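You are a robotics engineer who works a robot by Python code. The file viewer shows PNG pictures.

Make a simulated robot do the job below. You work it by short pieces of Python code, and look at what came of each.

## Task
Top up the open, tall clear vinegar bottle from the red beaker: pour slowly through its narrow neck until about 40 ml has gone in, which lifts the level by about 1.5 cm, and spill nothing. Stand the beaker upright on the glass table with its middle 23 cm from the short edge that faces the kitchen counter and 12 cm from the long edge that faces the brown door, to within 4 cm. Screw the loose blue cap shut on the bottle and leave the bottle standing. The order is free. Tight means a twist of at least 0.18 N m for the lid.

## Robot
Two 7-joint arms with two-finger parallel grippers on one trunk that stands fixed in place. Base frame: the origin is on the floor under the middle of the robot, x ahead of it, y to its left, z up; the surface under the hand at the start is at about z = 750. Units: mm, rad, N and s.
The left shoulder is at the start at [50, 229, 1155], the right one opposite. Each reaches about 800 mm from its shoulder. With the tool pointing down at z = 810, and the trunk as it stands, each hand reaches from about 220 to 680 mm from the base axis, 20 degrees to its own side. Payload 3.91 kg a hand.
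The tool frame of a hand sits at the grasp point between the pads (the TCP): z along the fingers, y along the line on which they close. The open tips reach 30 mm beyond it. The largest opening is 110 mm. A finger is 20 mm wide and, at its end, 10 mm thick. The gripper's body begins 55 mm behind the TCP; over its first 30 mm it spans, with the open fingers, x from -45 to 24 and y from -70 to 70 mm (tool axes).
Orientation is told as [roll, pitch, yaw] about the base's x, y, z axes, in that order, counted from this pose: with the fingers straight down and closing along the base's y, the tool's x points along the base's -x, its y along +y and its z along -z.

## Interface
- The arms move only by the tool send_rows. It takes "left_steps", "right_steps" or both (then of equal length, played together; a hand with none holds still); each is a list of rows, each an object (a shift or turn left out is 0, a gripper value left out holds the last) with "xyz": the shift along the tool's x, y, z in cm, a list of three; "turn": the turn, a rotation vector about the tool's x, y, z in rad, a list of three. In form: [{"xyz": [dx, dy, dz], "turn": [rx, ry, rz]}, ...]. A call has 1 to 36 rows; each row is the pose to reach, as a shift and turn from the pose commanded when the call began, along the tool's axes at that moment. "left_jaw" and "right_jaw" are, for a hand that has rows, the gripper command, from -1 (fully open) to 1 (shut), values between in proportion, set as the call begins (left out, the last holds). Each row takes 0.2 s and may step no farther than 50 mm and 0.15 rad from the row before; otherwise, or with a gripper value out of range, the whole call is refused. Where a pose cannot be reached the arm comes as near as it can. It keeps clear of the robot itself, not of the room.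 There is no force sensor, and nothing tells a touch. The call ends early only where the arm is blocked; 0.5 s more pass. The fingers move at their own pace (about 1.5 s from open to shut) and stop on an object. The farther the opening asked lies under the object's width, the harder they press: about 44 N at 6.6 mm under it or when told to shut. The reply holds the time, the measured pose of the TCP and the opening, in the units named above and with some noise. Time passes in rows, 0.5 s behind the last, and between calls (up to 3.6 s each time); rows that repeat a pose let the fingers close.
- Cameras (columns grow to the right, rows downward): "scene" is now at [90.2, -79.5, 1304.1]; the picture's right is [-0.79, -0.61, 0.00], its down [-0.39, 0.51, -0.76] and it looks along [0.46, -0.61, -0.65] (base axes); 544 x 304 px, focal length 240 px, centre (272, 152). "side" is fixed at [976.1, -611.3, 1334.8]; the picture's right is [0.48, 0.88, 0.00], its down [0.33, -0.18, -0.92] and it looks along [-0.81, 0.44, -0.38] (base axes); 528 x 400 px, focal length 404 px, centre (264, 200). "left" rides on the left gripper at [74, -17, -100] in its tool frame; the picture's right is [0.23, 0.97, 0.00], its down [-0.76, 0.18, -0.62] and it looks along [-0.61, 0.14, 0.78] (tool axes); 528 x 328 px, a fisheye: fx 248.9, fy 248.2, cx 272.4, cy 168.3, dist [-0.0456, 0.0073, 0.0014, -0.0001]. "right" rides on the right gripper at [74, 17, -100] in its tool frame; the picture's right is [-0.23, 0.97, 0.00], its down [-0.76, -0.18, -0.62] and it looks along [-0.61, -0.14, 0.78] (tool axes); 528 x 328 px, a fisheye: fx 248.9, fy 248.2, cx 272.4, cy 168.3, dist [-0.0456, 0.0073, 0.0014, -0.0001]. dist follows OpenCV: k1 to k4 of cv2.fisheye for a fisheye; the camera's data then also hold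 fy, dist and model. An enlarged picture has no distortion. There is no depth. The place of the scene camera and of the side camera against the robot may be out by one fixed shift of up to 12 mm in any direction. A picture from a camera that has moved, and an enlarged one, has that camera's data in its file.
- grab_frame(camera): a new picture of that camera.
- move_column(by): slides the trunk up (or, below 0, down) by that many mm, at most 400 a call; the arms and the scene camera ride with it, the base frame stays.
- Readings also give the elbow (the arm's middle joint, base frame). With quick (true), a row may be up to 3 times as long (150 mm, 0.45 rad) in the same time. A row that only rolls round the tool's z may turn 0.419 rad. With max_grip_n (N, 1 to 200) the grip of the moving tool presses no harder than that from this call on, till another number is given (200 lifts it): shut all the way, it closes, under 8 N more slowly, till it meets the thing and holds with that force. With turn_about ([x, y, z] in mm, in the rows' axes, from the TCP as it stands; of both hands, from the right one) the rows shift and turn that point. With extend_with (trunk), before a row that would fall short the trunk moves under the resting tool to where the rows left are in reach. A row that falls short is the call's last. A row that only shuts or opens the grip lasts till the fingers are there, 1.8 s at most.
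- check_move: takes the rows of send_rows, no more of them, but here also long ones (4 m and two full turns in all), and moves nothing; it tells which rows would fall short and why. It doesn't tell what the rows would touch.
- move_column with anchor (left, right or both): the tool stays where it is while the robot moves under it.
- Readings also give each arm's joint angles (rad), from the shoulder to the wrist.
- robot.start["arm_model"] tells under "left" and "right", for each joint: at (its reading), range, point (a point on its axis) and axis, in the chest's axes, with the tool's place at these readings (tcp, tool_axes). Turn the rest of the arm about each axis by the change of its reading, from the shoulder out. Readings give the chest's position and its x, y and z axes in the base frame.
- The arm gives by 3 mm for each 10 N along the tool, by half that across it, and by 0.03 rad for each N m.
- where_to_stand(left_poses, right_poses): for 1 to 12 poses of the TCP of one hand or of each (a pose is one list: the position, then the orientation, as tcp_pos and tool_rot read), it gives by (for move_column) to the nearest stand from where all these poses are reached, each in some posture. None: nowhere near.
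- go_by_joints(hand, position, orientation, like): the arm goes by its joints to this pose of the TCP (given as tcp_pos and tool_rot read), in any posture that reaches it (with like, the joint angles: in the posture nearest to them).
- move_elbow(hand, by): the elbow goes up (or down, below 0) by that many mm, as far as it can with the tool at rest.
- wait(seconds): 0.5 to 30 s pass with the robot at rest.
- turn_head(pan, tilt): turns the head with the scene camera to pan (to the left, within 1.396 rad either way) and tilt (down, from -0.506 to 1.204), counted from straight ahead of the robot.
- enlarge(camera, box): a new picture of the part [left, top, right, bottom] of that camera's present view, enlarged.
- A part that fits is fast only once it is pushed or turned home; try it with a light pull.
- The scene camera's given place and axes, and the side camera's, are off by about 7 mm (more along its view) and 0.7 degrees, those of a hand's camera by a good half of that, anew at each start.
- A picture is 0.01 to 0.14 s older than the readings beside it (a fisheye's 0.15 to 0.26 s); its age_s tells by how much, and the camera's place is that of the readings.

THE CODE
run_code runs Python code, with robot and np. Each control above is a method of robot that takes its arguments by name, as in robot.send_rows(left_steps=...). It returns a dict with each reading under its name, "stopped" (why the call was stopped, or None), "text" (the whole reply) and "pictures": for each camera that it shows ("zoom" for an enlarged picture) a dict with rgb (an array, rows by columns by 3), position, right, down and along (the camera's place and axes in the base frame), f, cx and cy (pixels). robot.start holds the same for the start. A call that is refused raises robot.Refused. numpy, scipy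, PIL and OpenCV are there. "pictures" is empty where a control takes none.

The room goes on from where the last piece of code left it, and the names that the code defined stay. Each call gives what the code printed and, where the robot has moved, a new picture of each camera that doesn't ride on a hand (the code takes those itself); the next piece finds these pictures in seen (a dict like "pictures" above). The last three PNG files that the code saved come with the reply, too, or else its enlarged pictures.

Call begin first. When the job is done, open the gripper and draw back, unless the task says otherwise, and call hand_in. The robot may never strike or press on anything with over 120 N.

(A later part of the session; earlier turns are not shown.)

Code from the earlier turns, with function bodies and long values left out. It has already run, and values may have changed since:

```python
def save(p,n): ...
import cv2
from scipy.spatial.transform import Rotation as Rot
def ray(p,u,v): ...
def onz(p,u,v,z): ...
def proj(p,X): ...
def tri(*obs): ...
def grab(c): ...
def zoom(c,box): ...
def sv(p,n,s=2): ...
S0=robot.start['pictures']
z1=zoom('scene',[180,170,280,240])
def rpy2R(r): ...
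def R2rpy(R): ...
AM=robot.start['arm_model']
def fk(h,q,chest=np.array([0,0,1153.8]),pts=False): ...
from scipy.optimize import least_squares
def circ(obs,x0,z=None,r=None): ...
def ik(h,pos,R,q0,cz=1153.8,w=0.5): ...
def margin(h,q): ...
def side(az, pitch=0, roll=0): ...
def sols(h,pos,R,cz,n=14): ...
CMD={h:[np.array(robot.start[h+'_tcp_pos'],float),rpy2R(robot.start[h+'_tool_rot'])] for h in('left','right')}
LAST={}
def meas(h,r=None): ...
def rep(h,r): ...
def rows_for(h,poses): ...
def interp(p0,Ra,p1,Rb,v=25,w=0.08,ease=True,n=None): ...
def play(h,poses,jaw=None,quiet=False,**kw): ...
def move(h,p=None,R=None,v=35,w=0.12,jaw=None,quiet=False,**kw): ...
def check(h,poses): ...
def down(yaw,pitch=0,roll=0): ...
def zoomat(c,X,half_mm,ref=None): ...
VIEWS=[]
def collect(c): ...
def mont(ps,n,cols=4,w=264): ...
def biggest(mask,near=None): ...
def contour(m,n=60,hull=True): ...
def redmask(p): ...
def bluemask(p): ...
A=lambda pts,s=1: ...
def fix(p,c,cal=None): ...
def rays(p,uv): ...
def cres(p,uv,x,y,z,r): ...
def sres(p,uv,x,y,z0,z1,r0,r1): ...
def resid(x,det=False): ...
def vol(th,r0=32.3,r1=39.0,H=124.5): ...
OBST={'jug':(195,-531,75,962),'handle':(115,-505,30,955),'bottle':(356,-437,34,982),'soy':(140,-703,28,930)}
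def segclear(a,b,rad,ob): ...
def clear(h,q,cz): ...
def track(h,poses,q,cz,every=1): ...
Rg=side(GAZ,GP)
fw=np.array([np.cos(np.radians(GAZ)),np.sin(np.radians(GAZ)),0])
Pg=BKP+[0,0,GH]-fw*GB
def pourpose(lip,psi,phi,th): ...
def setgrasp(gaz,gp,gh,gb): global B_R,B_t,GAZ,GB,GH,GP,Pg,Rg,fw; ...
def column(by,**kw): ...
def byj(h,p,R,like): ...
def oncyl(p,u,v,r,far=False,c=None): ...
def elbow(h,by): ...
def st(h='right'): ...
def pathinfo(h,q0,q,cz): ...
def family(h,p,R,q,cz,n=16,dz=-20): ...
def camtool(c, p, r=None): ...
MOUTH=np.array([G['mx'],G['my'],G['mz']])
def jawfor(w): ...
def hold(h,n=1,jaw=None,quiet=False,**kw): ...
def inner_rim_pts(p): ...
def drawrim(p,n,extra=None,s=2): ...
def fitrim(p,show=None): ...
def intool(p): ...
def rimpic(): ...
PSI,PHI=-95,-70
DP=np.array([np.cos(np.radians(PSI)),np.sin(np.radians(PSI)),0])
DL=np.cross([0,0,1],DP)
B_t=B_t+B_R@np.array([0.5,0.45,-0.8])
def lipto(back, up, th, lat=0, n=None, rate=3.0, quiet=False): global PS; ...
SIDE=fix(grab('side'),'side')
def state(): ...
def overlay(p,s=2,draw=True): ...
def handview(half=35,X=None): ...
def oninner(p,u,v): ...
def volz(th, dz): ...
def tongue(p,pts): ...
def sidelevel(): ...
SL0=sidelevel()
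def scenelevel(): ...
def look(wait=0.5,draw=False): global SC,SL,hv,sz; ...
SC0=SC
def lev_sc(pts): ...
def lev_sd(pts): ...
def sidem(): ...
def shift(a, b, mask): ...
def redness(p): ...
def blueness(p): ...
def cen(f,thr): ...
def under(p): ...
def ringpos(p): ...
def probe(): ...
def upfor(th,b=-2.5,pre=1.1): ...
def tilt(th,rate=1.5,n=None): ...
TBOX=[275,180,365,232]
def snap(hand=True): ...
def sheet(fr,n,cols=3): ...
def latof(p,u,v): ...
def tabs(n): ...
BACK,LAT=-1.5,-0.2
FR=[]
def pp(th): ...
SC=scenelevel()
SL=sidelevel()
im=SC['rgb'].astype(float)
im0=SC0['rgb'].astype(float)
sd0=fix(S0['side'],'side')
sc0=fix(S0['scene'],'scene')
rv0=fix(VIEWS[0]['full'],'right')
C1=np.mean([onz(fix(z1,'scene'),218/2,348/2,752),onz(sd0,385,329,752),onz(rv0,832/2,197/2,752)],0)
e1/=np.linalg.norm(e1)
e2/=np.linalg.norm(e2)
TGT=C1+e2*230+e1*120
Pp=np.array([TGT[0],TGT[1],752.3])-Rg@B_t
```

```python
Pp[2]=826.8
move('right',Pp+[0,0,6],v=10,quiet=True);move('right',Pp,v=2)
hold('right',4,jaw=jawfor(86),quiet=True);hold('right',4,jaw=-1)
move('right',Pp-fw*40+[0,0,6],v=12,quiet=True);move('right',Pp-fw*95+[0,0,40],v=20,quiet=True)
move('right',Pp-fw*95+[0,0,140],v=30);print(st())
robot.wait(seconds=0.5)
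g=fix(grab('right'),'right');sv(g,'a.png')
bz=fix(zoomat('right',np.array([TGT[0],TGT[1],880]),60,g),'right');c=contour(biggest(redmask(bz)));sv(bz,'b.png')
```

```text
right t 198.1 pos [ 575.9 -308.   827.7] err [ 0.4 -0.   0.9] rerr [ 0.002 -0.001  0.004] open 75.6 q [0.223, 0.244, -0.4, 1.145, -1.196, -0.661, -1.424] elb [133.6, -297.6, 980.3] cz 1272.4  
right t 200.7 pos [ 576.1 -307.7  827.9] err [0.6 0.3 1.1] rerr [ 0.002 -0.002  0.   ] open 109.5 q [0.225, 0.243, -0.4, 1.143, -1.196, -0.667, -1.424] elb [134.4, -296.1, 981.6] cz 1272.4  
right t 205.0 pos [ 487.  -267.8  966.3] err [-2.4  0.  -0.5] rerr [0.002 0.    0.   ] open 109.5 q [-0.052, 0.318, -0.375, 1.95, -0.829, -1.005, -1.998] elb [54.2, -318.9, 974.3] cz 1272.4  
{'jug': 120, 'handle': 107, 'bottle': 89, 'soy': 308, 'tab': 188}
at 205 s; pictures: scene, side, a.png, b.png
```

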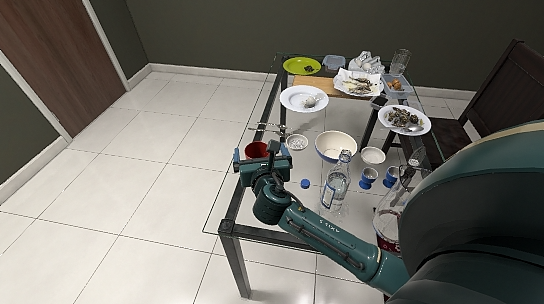

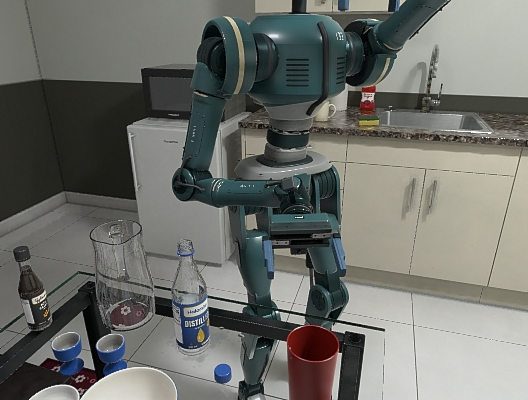

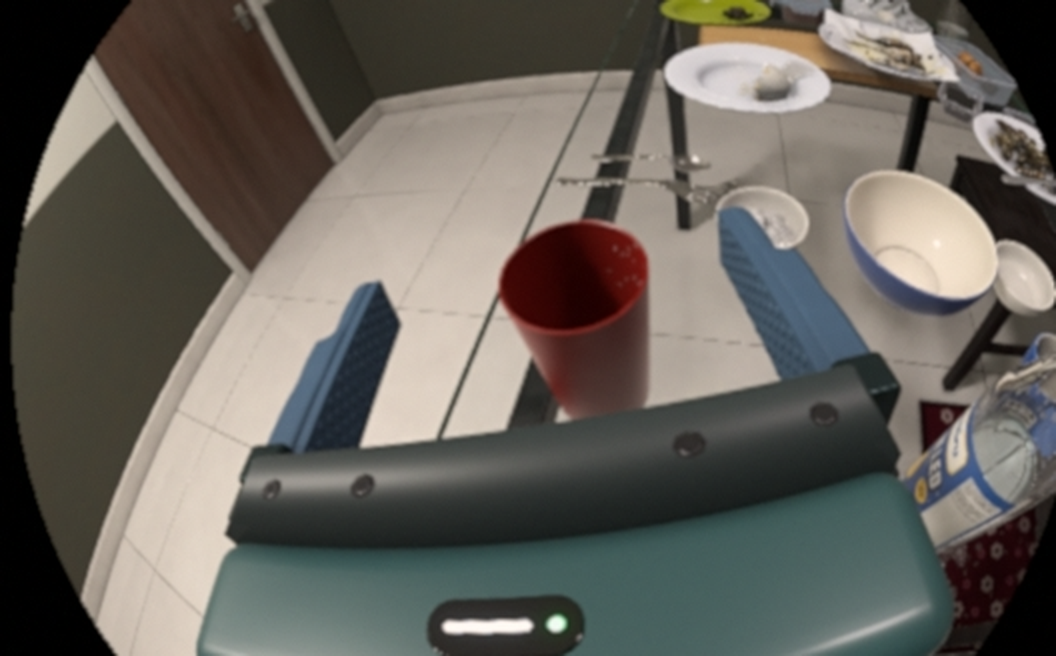

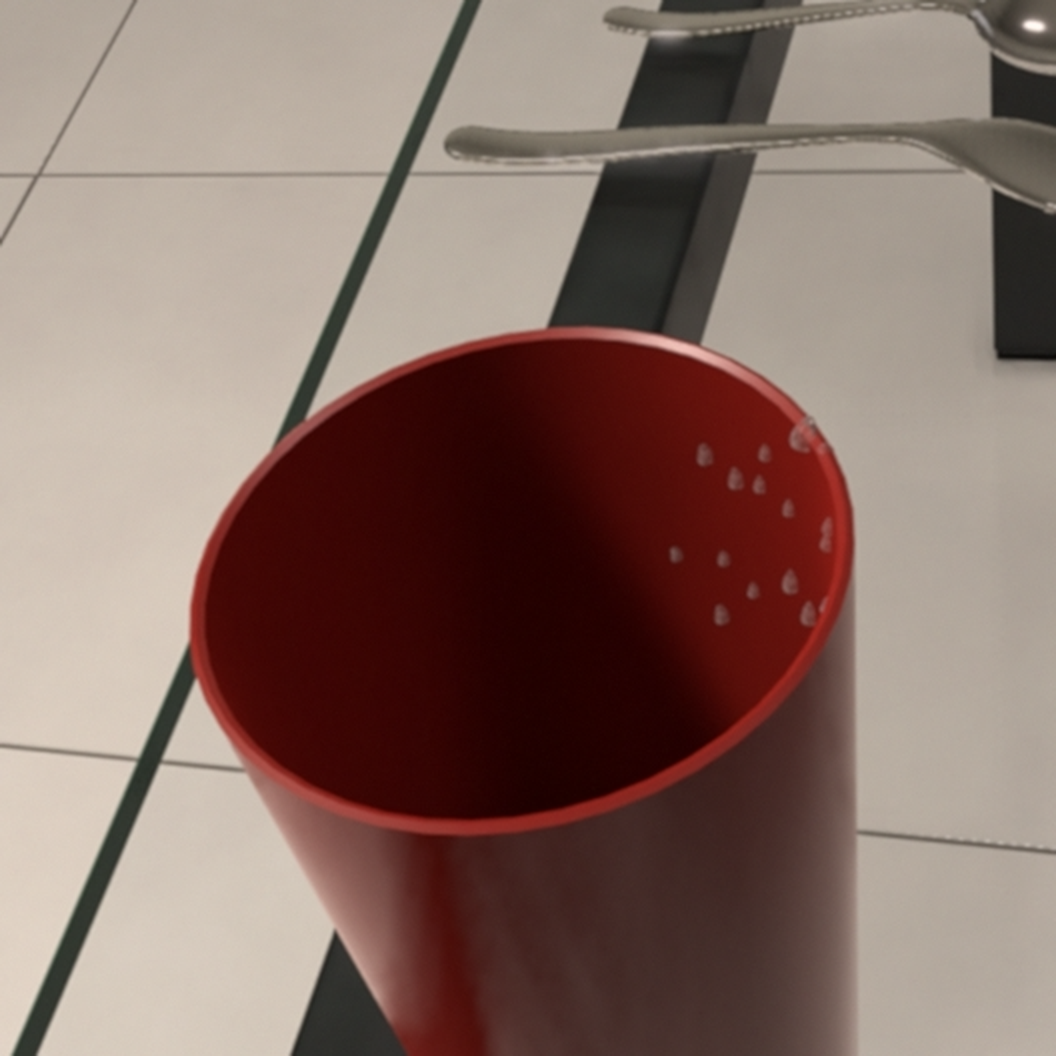

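```python
print('beaker',circ([(bz,2,[(191,610),(580,327),(854,525),(465,835)])],[580,-310,881,41],z=881.3)[0])
OBST['beaker']=(581,-310,42,882)
q=np.array(LAST['r']['right_joint angles']);cz=1272
way=[tuple(CMD['right']),(np.array([470,-330,1080.]),side(-25,25)),(np.array([420,-420,1080.]),side(-25,60)),(np.array([356,-437,1060.]),side(-25,90)),(np.array([356,-437,998.]),side(-25,90)),(np.array([420,-270,1010.]),side(-25,90)),(np.array([459,-416,1060.]),side(0,90)),(np.array([459,-416,785.]),side(0,90))]
for a_,b_ in zip(way[:-1],way[1:]): q=track('right',interp(*a_,*b_,n=4,ease=False),q,cz,every=10)
for cz in(1270,1180,1100):
  for pos,az,pt in[((420,-270,835),-60,20),((420,-270,835),-75,20),((400,-290,835),-70,20)]:
    ss=sols('left',pos,side(az,pt),cz,10);ss.sort(key=lambda q:-margin('left',q).min())
    print(cz,pos,az,[(q.round(2).tolist(),margin('left',q).min().round(2),fk('left',q,np.array([0,0,cz]),True)[2][3].round().tolist()) for q in ss[:2]])
```

```text
beaker [ 579.19 -308.93 1981.1    40.63]
[ 485. -283.  995.] [-0.04  0.37 -0.34  2.06 -0.67 -1.09 -2.12] e 0.0 m 0.46 elb [  58. -336.  980.] {'jug': 104, 'handle': 90, 'bottle': 76, 'soy': 291, 'beaker': 144, 'tab': 220}
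[ 470. -330. 1080.] [ 0.07  0.52 -0.16  2.29 -0.22 -1.4  -2.37] e 0.0 m 0.22 elb [  89. -380. 1003.] {'jug': 56, 'handle': 48, 'bottle': 97, 'soy': 247, 'beaker': 214, 'tab': 314}
[ 458. -352. 1080.] [ 0.09  0.57 -0.04  2.31  0.01 -1.53 -2.44] e 0.0 m 0.21 elb [  94. -395. 1013.] {'jug': 47, 'handle': 40, 'bottle': 98, 'soy': 235, 'beaker': 224, 'tab': 325}
[ 420. -420. 1080.] [ 0.2   0.68  0.23  2.16  0.53 -1.92 -2.62] e 0.0 m 0.09 elb [ 117. -427. 1042.] {'jug': 37, 'handle': 39, 'bottle': 119, 'soy': 213, 'beaker': 258, 'tab': 351}
[ 404. -424. 1075.] [ 0.21  0.73  0.24  2.12  0.65 -2.01 -2.59] e 0.0 m 0.0 elb [ 116. -440. 1053.] {'jug': 42, 'handle': 44, 'bottle': 120, 'soy': 206, 'beaker': 263, 'tab': 352}
[ 356. -437. 1060.] [ 0.13  1.07  0.15  1.97  1.19 -2.01 -2.4 ] e 0.0 m 0.0 elb [  88. -503. 1130.] {'jug': 111, 'handle': 114, 'bottle': 115, 'soy': 208, 'beaker': 275, 'tab': 347}
[ 356. -437. 1044.] [ 0.09  1.06  0.15  1.96  1.16 -1.97 -2.41] e 0.0 m 0.03 elb [  83. -500. 1125.] {'jug': 107, 'handle': 109, 'bottle': 99, 'soy': 206, 'beaker': 262, 'tab': 331}
[ 356. -437.  998.] [ 0.01  1.01  0.12  1.93  1.07 -1.87 -2.45] e 0.0 m 0.14 elb [  71. -493. 1110.] {'jug': 91, 'handle': 95, 'bottle': 53, 'soy': 203, 'beaker': 227, 'tab': 284}
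[ 372. -395. 1001.] [ 0.17  0.94 -0.03  1.97  1.03 -1.93 -2.35] e 0.0 m 0.07 elb [ 100. -479. 1094.] {'jug': 76, 'handle': 78, 'bottle': 56, 'soy': 198, 'beaker': 212, 'tab': 287}
[ 420. -270. 1010.] [ 0.58  0.73 -0.49  1.93  0.98 -2.01 -2.03] e 0.0 m 0.0 elb [ 194. -430. 1083.] {'jug': 64, 'handle': 90, 'bottle': 98, 'soy': 233, 'beaker': 203, 'tab': 296}
[ 430. -306. 1022.] [ 0.6   0.81 -0.46  1.88  1.03 -1.99 -2.22] e 0.0 m 0.02 elb [ 189. -448. 1100.] {'jug': 78, 'handle': 98, 'bottle': 94, 'soy': 227, 'beaker': 205, 'tab': 309}
[ 459. -416. 1060.] [ 0.72  0.97 -0.42  1.62  1.12 -1.95 -2.85] e 0.0 m 0.06 elb [ 184. -481. 1148.] {'jug': 126, 'handle': 137, 'bottle': 125, 'soy': 234, 'beaker': 234, 'tab': 346}
[ 459. -416.  991.] [ 0.6   0.95 -0.45  1.58  1.06 -1.78 -2.88] e 0.0 m 0.13 elb [ 170. -477. 1128.] {'jug': 105, 'handle': 115, 'bottle': 64, 'soy': 221, 'beaker': 172, 'tab': 278}
[ 459. -416.  785.] [ 0.53  0.79 -0.77  1.11  0.99 -1.24 -3.  ] e 0.0 m 0.0 elb [ 179. -438. 1082.] {'jug': 43, 'handle': 81, 'bottle': -35, 'soy': 223, 'beaker': 60, 'tab': 71}
1270 (420, -270, 835) -60 [([0.52, -0.27, -1.29, 0.79, -0.96, -0.06, -1.71], np.float64(0.13), [200.0, 129.0, 1017.0]), ([0.41, -0.31, -1.04, 0.79, -2.12, 0.07, -0.83], np.float64(0.09), [174.0, 117.0, 1008.0])]
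1270 (420, -270, 835) -75 [([0.67, -0.27, -1.45, 0.66, -0.52, 0.24, -2.0], np.float64(0.14), [235.0, 128.0, 1042.0]), ([0.63, -0.27, -1.34, 0.66, 2.38, -0.26, 1.27], np.float64(0.13), [227.0, 127.0, 1036.0])]
1270 (400, -290, 835) -70 [([0.62, -0.3, -1.48, 0.71, -0.04, 0.09, -2.46], np.float64(0.1), [221.0, 119.0, 1035.0]), ([0.71, -0.3, -1.69, 0.71, -2.2, -0.13, -0.08], np.float64(0.1), [238.0, 119.0, 1049.0])]
1180 (420, -270, 835) -60 [([0.31, -0.29, -0.91, 1.21, 0.33, -0.41, 2.87], np.float64(0.12), [152.0, 126.0, 905.0]), ([0.28, -0.31, -0.85, 1.21, 0.36, -0.43, 2.77], np.float64(0.09), [142.0, 119.0, 905.0])]
1180 (420, -270, 835) -75 [([0.99, -0.12, -1.78, 1.12, -0.39, -0.07, -1.64], np.float64(0.28), [304.0, 174.0, 1010.0]), ([0.92, -0.11, -1.67, 1.12, 0.58, -0.08, -2.73], np.float64(0.27), [293.0, 177.0, 993.0])]
1180 (400, -290, 835) -70 [([1.1, -0.22, -2.0, 1.15, -0.6, -0.31, -1.16], np.float64(0.18), [313.0, 144.0, 1038.0]), ([0.46, -0.24, -1.08, 1.15, 0.68, -0.38, 2.74], np.float64(0.16), [191.0, 139.0, 918.0])]
1100 (420, -270, 835) -60 [([0.93, -0.08, -1.55, 1.43, 0.02, -0.56, -2.14], np.float64(0.32), [297.0, 183.0, 918.0]), ([0.5, -0.2, -1.08, 1.43, 0.2, -0.62, -2.97], np.float64(0.03), [203.0, 151.0, 842.0])]
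1100 (420, -270, 835) -75 [([1.1, -0.05, -1.67, 1.35, 0.47, -0.24, -2.45], np.float64(0.35), [324.0, 193.0, 957.0]), ([0.78, -0.08, -1.28, 1.35, -2.32, 0.45, -0.1], np.float64(0.32), [271.0, 185.0, 886.0])]
1100 (400, -290, 835) -70 [([1.22, -0.15, -1.86, 1.38, -0.08, -0.38, -1.68], np.float64(0.26), [333.0, 165.0, 989.0]), ([0.59, -0.19, -1.14, 1.38, -2.64, 0.56, -0.03], np.float64(0.21), [224.0, 152.0, 854.0])]
at 205 s; pictures: none, as the robot has not moved
```

```python
def ikz(h,p,R,q,cz,z):
    ch=np.array([0,0,cz]);rg=np.array(AM[h]['range'])
    def f(x):
        pp,Rt,P,_=fk(h,x,ch,True);return np.r_[pp-p,200*Rot.from_matrix(Rt@R.T).as_rotvec(),0.2*(P[3][2]-z),0.5*(x-q)]
    return least_squares(f,np.clip(q,rg[:,0]+1e-3,rg[:,1]-1e-3),bounds=rg.T,max_nfev=80).x
q=np.array(LAST['r']['right_joint angles']);cz=1272
a_=tuple(CMD['right']);b_=(np.array([480,-340,1120.]),side(-25,35))
q=track('right',interp(*a_,*b_,n=4,ease=False),q,cz,10)
for z in(1080,1140,1200,1240):q=ikz('right',*b_,q,cz,z)
print(q.round(2))
way=[b_,(np.array([400,-400,1090.]),side(-40,90)),(np.array([356,-437,998.]),side(-40,90)),(np.array([420,-270,1010.]),side(-40,90)),(np.array([420,-270,1060.]),side(-40,90))]
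for a_,b_ in zip(way[:-1],way[1:]): q=track('right',interp(*a_,*b_,n=4,ease=False),q,cz,every=10)
for c in(1240,1200,1170):q=track('right',[b_],q,c)
OB2=dict(OBST);OBST['bottle']=(420,-270,34,982)
way=[b_,(np.array([459,-416,1060.]),side(-40,90)),(np.array([459,-416,785.]),side(-40,90)),(np.array([459,-416,1060.]),side(-40,90)),(np.array([420,-270,1000.]),side(-40,90))]
for a_,b_ in zip(way[:-1],way[1:]): q=track('right',interp(*a_,*b_,n=4,ease=False),q,1170,every=10)
OBST=OB2
```

```text
[ 487. -286. 1005.] [-0.    0.38 -0.32  2.09 -0.58 -1.15 -2.18] e 0.0 m 0.43 elb [  68. -339.  982.] {'jug': 96, 'handle': 84, 'bottle': 78, 'soy': 286, 'beaker': 150, 'tab': 233}
[ 480. -340. 1120.] [ 0.31  0.51 -0.09  2.26  0.03 -1.69 -2.52] e 0.0 m 0.25 elb [ 151. -378. 1019.] {'jug': 41, 'handle': 60, 'bottle': 115, 'soy': 249, 'beaker': 254, 'tab': 366}
[ 1.26  1.25 -1.39  2.26  0.46 -1.45 -1.62]
[ 460. -355. 1112.] [ 1.3   1.3  -1.33  2.22  0.79 -1.47 -1.69] e 0.0 m 0.29 elb [ 149. -523. 1250.] {'jug': 225, 'handle': 234, 'bottle': 144, 'soy': 294, 'beaker': 263, 'tab': 373}
[ 400. -400. 1090.] [ 1.33  1.37 -1.27  1.89  1.54 -1.64 -1.93] e 0.0 m 0.36 elb [ 129. -529. 1258.] {'jug': 196, 'handle': 243, 'bottle': 145, 'soy': 299, 'beaker': 269, 'tab': 376}
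[ 389. -409. 1067.] [ 1.28  1.42 -1.3   1.91  1.52 -1.57 -1.95] e 0.0 m 0.44 elb [ 115. -533. 1258.] {'jug': 169, 'handle': 243, 'bottle': 122, 'soy': 298, 'beaker': 254, 'tab': 353}
[ 356. -437.  998.] [ 1.15  1.52 -1.41  1.93  1.46 -1.33 -2.02] e 0.0 m 0.58 elb [  82. -538. 1261.] {'jug': 88, 'handle': 172, 'bottle': 53, 'soy': 263, 'beaker': 220, 'tab': 284}
[ 372. -395. 1001.] [ 1.17  1.42 -1.4   1.97  1.43 -1.38 -1.89] e 0.0 m 0.55 elb [ 111. -533. 1250.] {'jug': 111, 'handle': 196, 'bottle': 56, 'soy': 290, 'beaker': 205, 'tab': 287}
[ 420. -270. 1010.] [ 1.24  1.05 -1.4   1.93  1.37 -1.52 -1.57] e 0.0 m 0.49 elb [ 214. -488. 1219.] {'jug': 196, 'handle': 213, 'bottle': 107, 'soy': 291, 'beaker': 197, 'tab': 296}
[ 420. -270. 1022.] [ 1.26  1.05 -1.38  1.94  1.4  -1.55 -1.56] e 0.0 m 0.46 elb [ 214. -488. 1223.] {'jug': 201, 'handle': 217, 'bottle': 116, 'soy': 294, 'beaker': 208, 'tab': 309}
[ 420. -270. 1060.] [ 1.33  1.06 -1.34  1.96  1.46 -1.63 -1.56] e 0.0 m 0.38 elb [ 215. -490. 1235.] {'jug': 213, 'handle': 229, 'bottle': 146, 'soy': 303, 'beaker': 241, 'tab': 346}
[ 420. -270. 1060.] [ 1.38  1.06 -1.31  1.96  1.52 -1.7  -1.55] e 0.0 m 0.31 elb [ 218. -489. 1214.] {'jug': 191, 'handle': 208, 'bottle': 146, 'soy': 286, 'beaker': 241, 'tab': 346}
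[ 420. -270. 1060.] [ 1.46  1.04 -1.27  1.95  1.59 -1.78 -1.54] e 0.0 m 0.23 elb [ 222. -487. 1187.] {'jug': 164, 'handle': 183, 'bottle': 146, 'soy': 267, 'beaker': 241, 'tab': 346}
[ 420. -270. 1060.] [ 1.52  1.03 -1.24  1.93  1.64 -1.85 -1.54] e 0.0 m 0.16 elb [ 227. -485. 1167.] {'jug': 144, 'handle': 164, 'bottle': 146, 'soy': 254, 'beaker': 241, 'tab': 346}
[ 430. -306. 1060.] [ 1.51  1.09 -1.24  1.86  1.63 -1.85 -1.66] e 0.0 m 0.16 elb [ 211. -495. 1167.] {'jug': 145, 'handle': 159, 'bottle': 114, 'soy': 244, 'beaker': 231, 'tab': 346}
[ 459. -416. 1060.] [ 1.51  1.18 -1.24  1.59  1.55 -1.85 -2.05] e 0.0 m 0.16 elb [ 185. -509. 1169.] {'jug': 146, 'handle': 156, 'bottle': 137, 'soy': 233, 'beaker': 225, 'tab': 346}
[ 459. -416.  991.] [ 1.39  1.21 -1.3   1.62  1.51 -1.67 -2.05] e 0.0 m 0.34 elb [ 176. -513. 1152.] {'jug': 130, 'handle': 139, 'bottle': 82, 'soy': 217, 'beaker': 160, 'tab': 278}
[ 459. -416.  785.] [ 1.04  1.08 -1.45  1.41  1.38 -1.19 -2.09] e 0.0 m 0.82 elb [ 192. -493. 1090.] {'jug': 40, 'handle': 83, 'bottle': 47, 'soy': 187, 'beaker': 35, 'tab': 71}
[ 459. -416.  854.] [ 1.15  1.16 -1.41  1.53  1.41 -1.34 -2.07] e 0.0 m 0.67 elb [ 181. -505. 1115.] {'jug': 75, 'handle': 103, 'bottle': 47, 'soy': 193, 'beaker': 48, 'tab': 140}
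[ 459. -416. 1060.] [ 1.51  1.18 -1.24  1.59  1.55 -1.85 -2.05] e 0.0 m 0.16 elb [ 185. -509. 1169.] {'jug': 146, 'handle': 156, 'bottle': 137, 'soy': 233, 'beaker': 225, 'tab': 346}
[ 449. -380. 1045.] [ 1.48  1.18 -1.25  1.71  1.57 -1.81 -1.92] e 0.0 m 0.2 elb [ 187. -508. 1164.] {'jug': 141, 'handle': 152, 'bottle': 108, 'soy': 230, 'beaker': 209, 'tab': 331}
[ 420. -270. 1000.] [ 1.4   1.05 -1.3   1.96  1.54 -1.72 -1.55] e 0.0 m 0.29 elb [ 219. -489. 1146.] {'jug': 124, 'handle': 144, 'bottle': 55, 'soy': 234, 'beaker': 188, 'tab': 286}
at 205 s; pictures: none, as the robot has not moved
```

```python
move('right',[485,-300,1060],side(-25,25));elbow('right',120)
move('right',[480,-340,1120],side(-25,35));elbow('right',110)
move('right',[400,-400,1100],side(-40,90));print(st())
move('right',[MOUTH[0],MOUTH[1],1050],side(-40,90),jaw=jawfor(60));print(st())
LAST['r']=robot.wait(seconds=0.5)
def handpic(h,X,half):
    g=fix(grab(h),h);return fix(zoomat(h,X,half,g),h)
mz_=handpic('right',MOUTH-[0,0,8],30);sv(mz_,'a.png')
```

```text
right t 206.8 pos [ 484.5 -300.2 1059.4] err [-0.5 -0.2 -0.6] rerr [-0.001  0.002  0.005] open 109.5 q [0.101, 0.41, -0.243, 2.215, -0.342, -1.365, -2.374] elb [94.7, -350.8, 990.8] cz 1272.9  
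right t 208.2 pos [ 484.9 -300.  1059.7] err [-0.1  0.  -0.3] rerr [-0.003 -0.001 -0.001] open 109.5 q [0.503, 0.942, -0.848, 2.211, -0.127, -1.515, -1.752] elb [157.9, -472.4, 1107.7] cz 1273.1  
{'jug': 87, 'handle': 95, 'bottle': 99, 'soy': 211, 'beaker': 195, 'tab': 293}
right t 209.5 pos [ 479.1 -342.3 1119.6] err [-0.9 -2.3 -0.4] rerr [ 0.001 -0.001  0.004] open 109.5 q [0.616, 1.1, -0.649, 2.262, 0.353, -1.557, -1.894] elb [148.5, -499.0, 1159.1] cz 1273.1  
right t 211.4 pos [ 479.  -341.9 1119.8] err [-1.  -1.9 -0.2] rerr [ 0.001 -0.002  0.003] open 109.5 q [1.546, 1.258, -1.696, 2.265, 0.497, -1.407, -1.548] elb [162.7, -518.2, 1262.0] cz 1268.8  
{'jug': 234, 'handle': 249, 'bottle': 143, 'soy': 309, 'beaker': 254, 'tab': 366}
right t 214.3 pos [ 399.8 -400.  1100.2] err [-0.2  0.   0.2] rerr [-0.    -0.004  0.001] open 109.5 q [1.609, 1.381, -1.545, 1.892, 1.597, -1.627, -1.934] elb [129.1, -527.8, 1271.1] cz 1268.8  
{'jug': 205, 'handle': 256, 'bottle': 155, 'soy': 312, 'beaker': 279, 'tab': 387}
right t 215.6 pos [ 357.5 -437.4 1052.9] err [ 0.9 -0.7  2.9] rerr [ 0.001 -0.002  0.003] open 71.0 q [1.506, 1.557, -1.597, 1.967, 1.534, -1.485, -2.035] elb [75.7, -536.5, 1266.2] cz 1268.8  
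{'jug': 137, 'handle': 206, 'bottle': 105, 'soy': 291, 'beaker': 262, 'tab': 337}
at 216 s; pictures: scene, side, a.png
```

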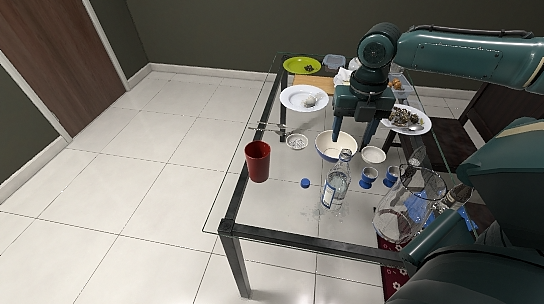

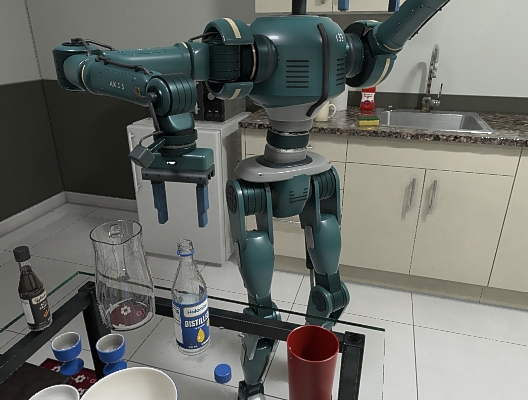

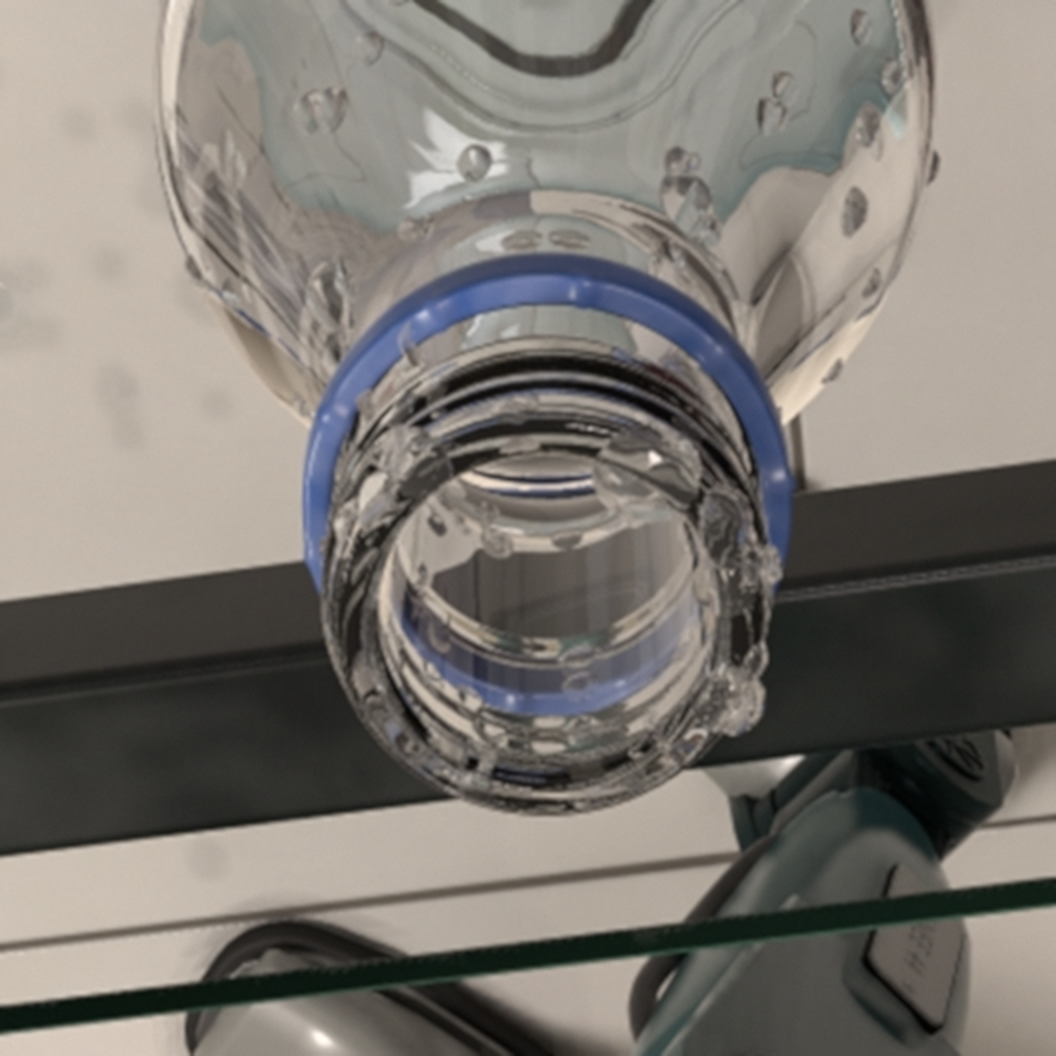

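```python
m=circ([(mz_,2,[(378,600),(545,460),(720,612),(550,765)])],[356,-437,983,10],z=MOUTH[2]);print(m)
Rd=side(-40,90)
move('right',[MOUTH[0],MOUTH[1],998.5],Rd,v=12,jaw=jawfor(50))
sv(zoomat('side',MOUTH,50,SIDE),'a.png')
hold('right',3,jaw=jawfor(34),quiet=True)
hold('right',1,jaw=1,max_grip_n=40,quiet=True);hold('right',3)
sv(zoomat('side',MOUTH,50,SIDE),'b.png');sv(grab('right'),'c.png')
```

```text
(array([ 355.15, -437.23,  983.  ,    9.89]), array([ 0.2, -0.3,  0.2, -0.2]))
right t 218.0 pos [ 355.7 -437.1  997.1] err [-0.9 -0.4 -1.4] rerr [-0.001 -0.002  0.006] open 49.9 q [1.398, 1.531, -1.662, 1.939, 1.468, -1.326, -2.026] elb [79.8, -536.8, 1263.1] cz 1268.8  
right t 221.1 pos [ 356.5 -437.3  998.8] err [-0.1 -0.6  0.3] rerr [-0.001 -0.002 -0.001] open 25.5 q [1.398, 1.529, -1.658, 1.937, 1.47, -1.33, -2.021] elb [79.8, -536.8, 1263.1] cz 1268.8
at 221 s; pictures: scene, side, a.png, b.png, c.png
```

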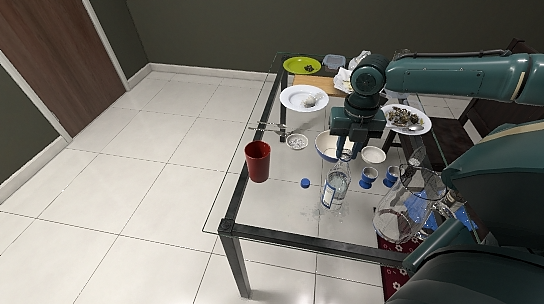

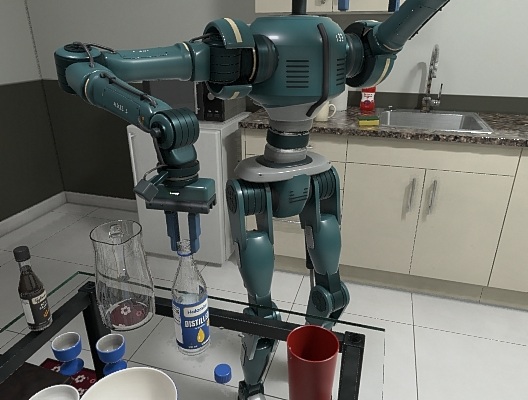

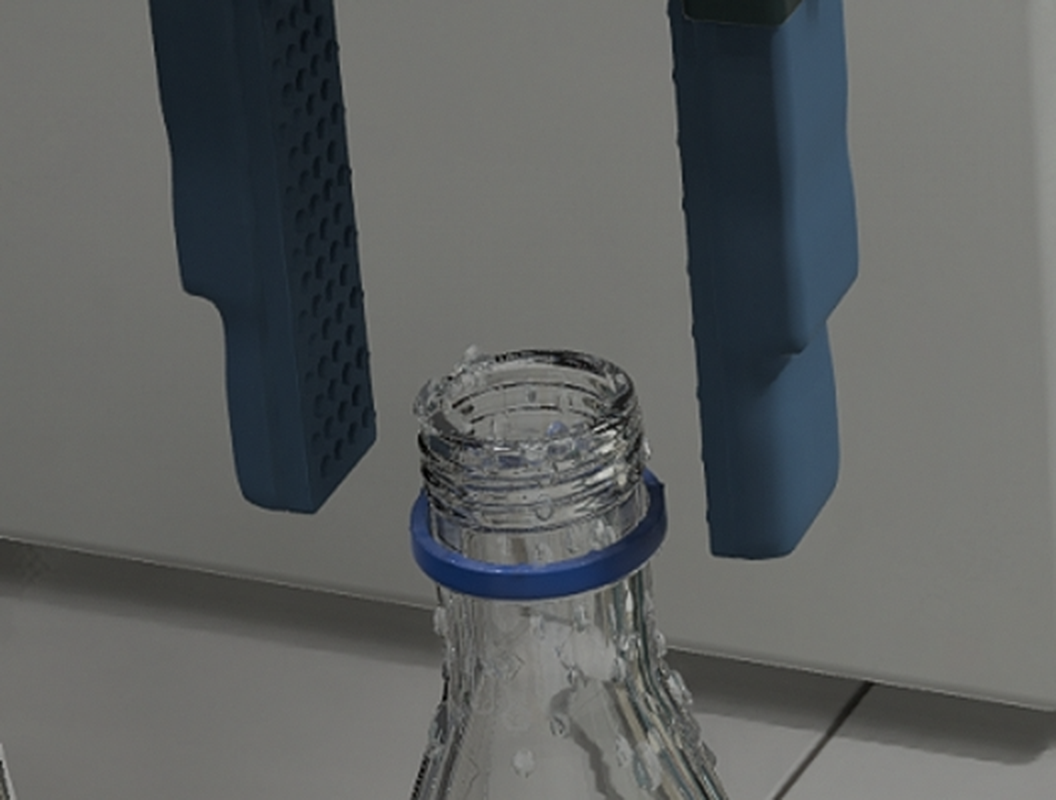

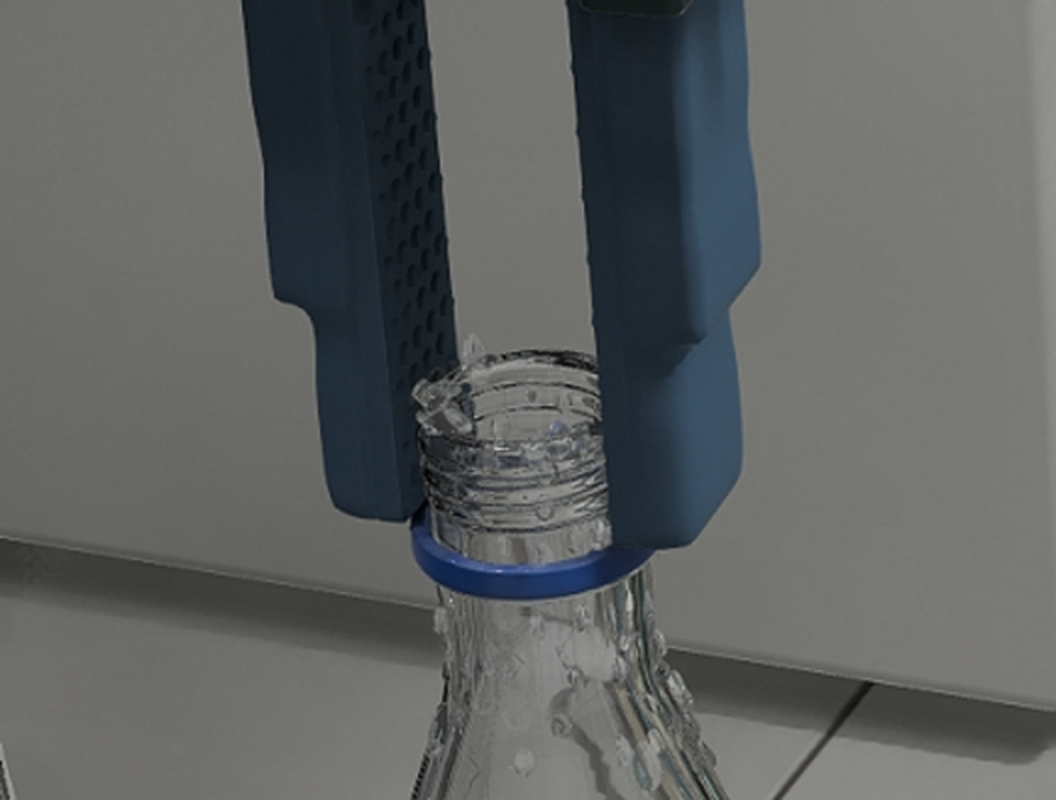

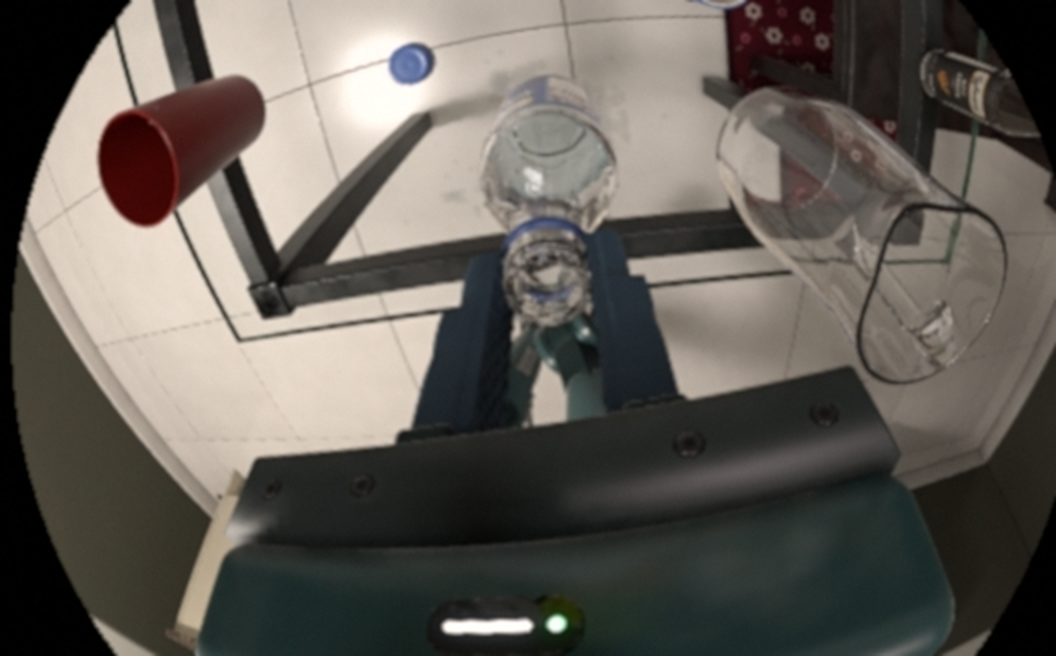

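```python
NBOX=[235,90,315,170]
n0=zoom('right',NBOX);HOME=np.array([MOUTH[0],MOUTH[1],998.5])
move('right',HOME+[0,0,8],v=2);LAST['r']=robot.wait(seconds=1);n1=zoom('right',NBOX)
print(cen(blueness(n0),0.15),cen(blueness(n1),0.15))
sv(np.hstack([n0['rgb'],n1['rgb']]),'a.png',1.2);sv(zoom('side',[130,220,290,370]),'b.png')
```

```text
right t 222.9 pos [ 355.6 -438.2 1005.1] err [-1.  -1.5 -1.4] rerr [ 0.001 -0.001  0.001] open 25.5 q [1.408, 1.534, -1.642, 1.941, 1.478, -1.353, -2.025] elb [78.7, -537.6, 1261.6] cz 1268.8  
[274.79758993 294.40618591] [274.77295912 294.91195234]
at 224 s; pictures: scene, side, a.png, b.png
```

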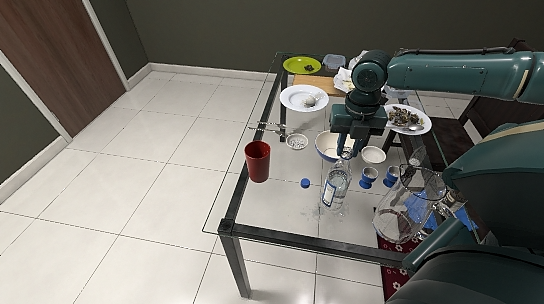

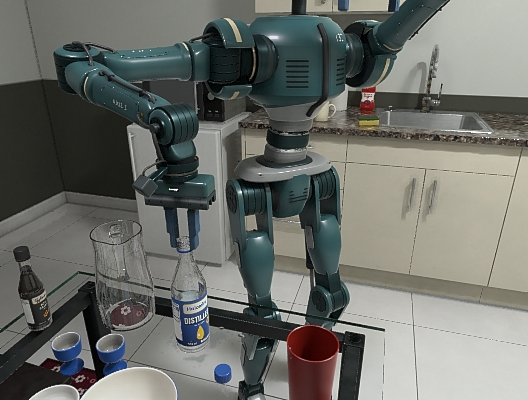

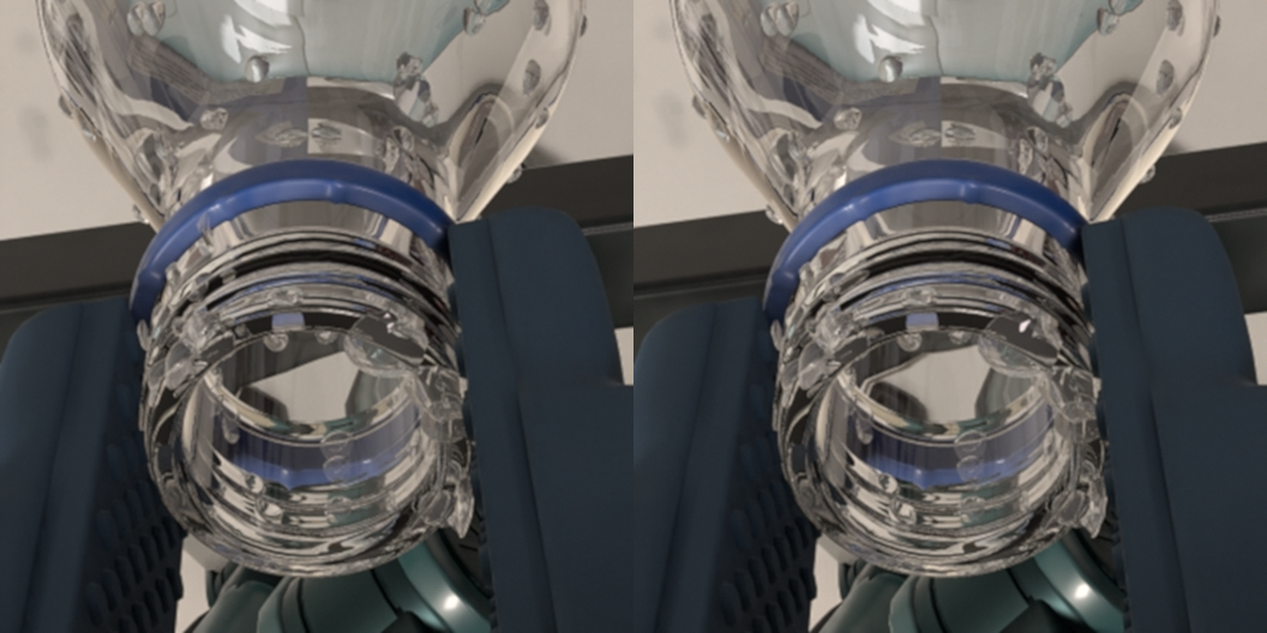

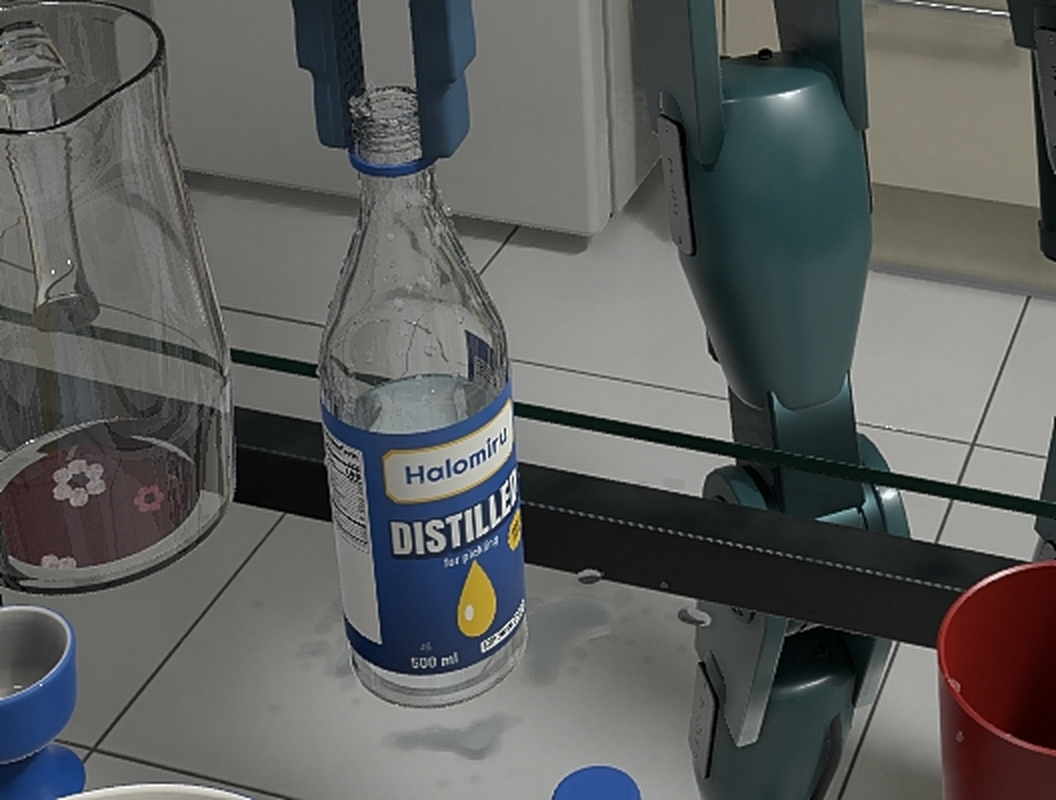

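```python
WK=np.array([422,-278,998.5])
move('right',HOME+[0,0,26],v=5,quiet=True)
move('right',WK+[0,0,26],v=11);print(st())
move('right',WK+[0,0,5],v=5,quiet=True);move('right',WK+[0,0,-0.3],v=1.5)
n2=zoom('right',NBOX)
hold('right',4,jaw=jawfor(34),quiet=True);hold('right',3,jaw=jawfor(52))
n3=zoom('right',NBOX)
move('right',WK+[0,0,62],v=15);LAST['r']=robot.wait(seconds=0.5)
OBST['bottle']=(WK[0],WK[1],34,984)
mz_=handpic('right',np.array([WK[0],WK[1],975]),30);sv(mz_,'b.png')
sv(np.hstack([n2['rgb'],n3['rgb']]),'a.png',1.2)
ms_=fix(zoomat('side',np.array([WK[0],WK[1],980]),35,SIDE),'side');sv(ms_,'c.png')
```

```text
right t 230.2 pos [ 422.4 -278.2 1023.7] err [ 0.4 -0.2 -0.8] rerr [ 0.001 -0.001  0.001] open 25.5 q [1.501, 1.075, -1.667, 1.936, 1.484, -1.435, -1.576] elb [214.2, -491.6, 1256.5] cz 1269.2  
{'jug': 216, 'handle': 248, 'bottle': 112, 'soy': 320, 'beaker': 206, 'tab': 310}
right t 233.4 pos [ 422.3 -276.7  999.1] err [0.3 1.3 0.9] rerr [ 0.001 -0.001  0.001] open 25.5 q [1.45, 1.063, -1.684, 1.916, 1.438, -1.382, -1.574] elb [215.5, -490.3, 1245.7] cz 1269.2  
right t 235.8 pos [ 420.8 -277.7  997.4] err [-1.2  0.3 -0.8] rerr [ 0.001 -0.001  0.001] open 52.1 q [1.447, 1.063, -1.684, 1.918, 1.436, -1.382, -1.573] elb [216.5, -488.4, 1247.4] cz 1269.2  
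right t 237.5 pos [ 421.1 -278.4 1060.4] err [-0.9 -0.4 -0.1] rerr [ 0.001 -0.001  0.001] open 52.1 q [1.52, 1.084, -1.597, 1.95, 1.522, -1.513, -1.576] elb [211.6, -493.2, 1264.3] cz 1277.9
at 238 s; pictures: scene, side, b.png, a.png, c.png
```

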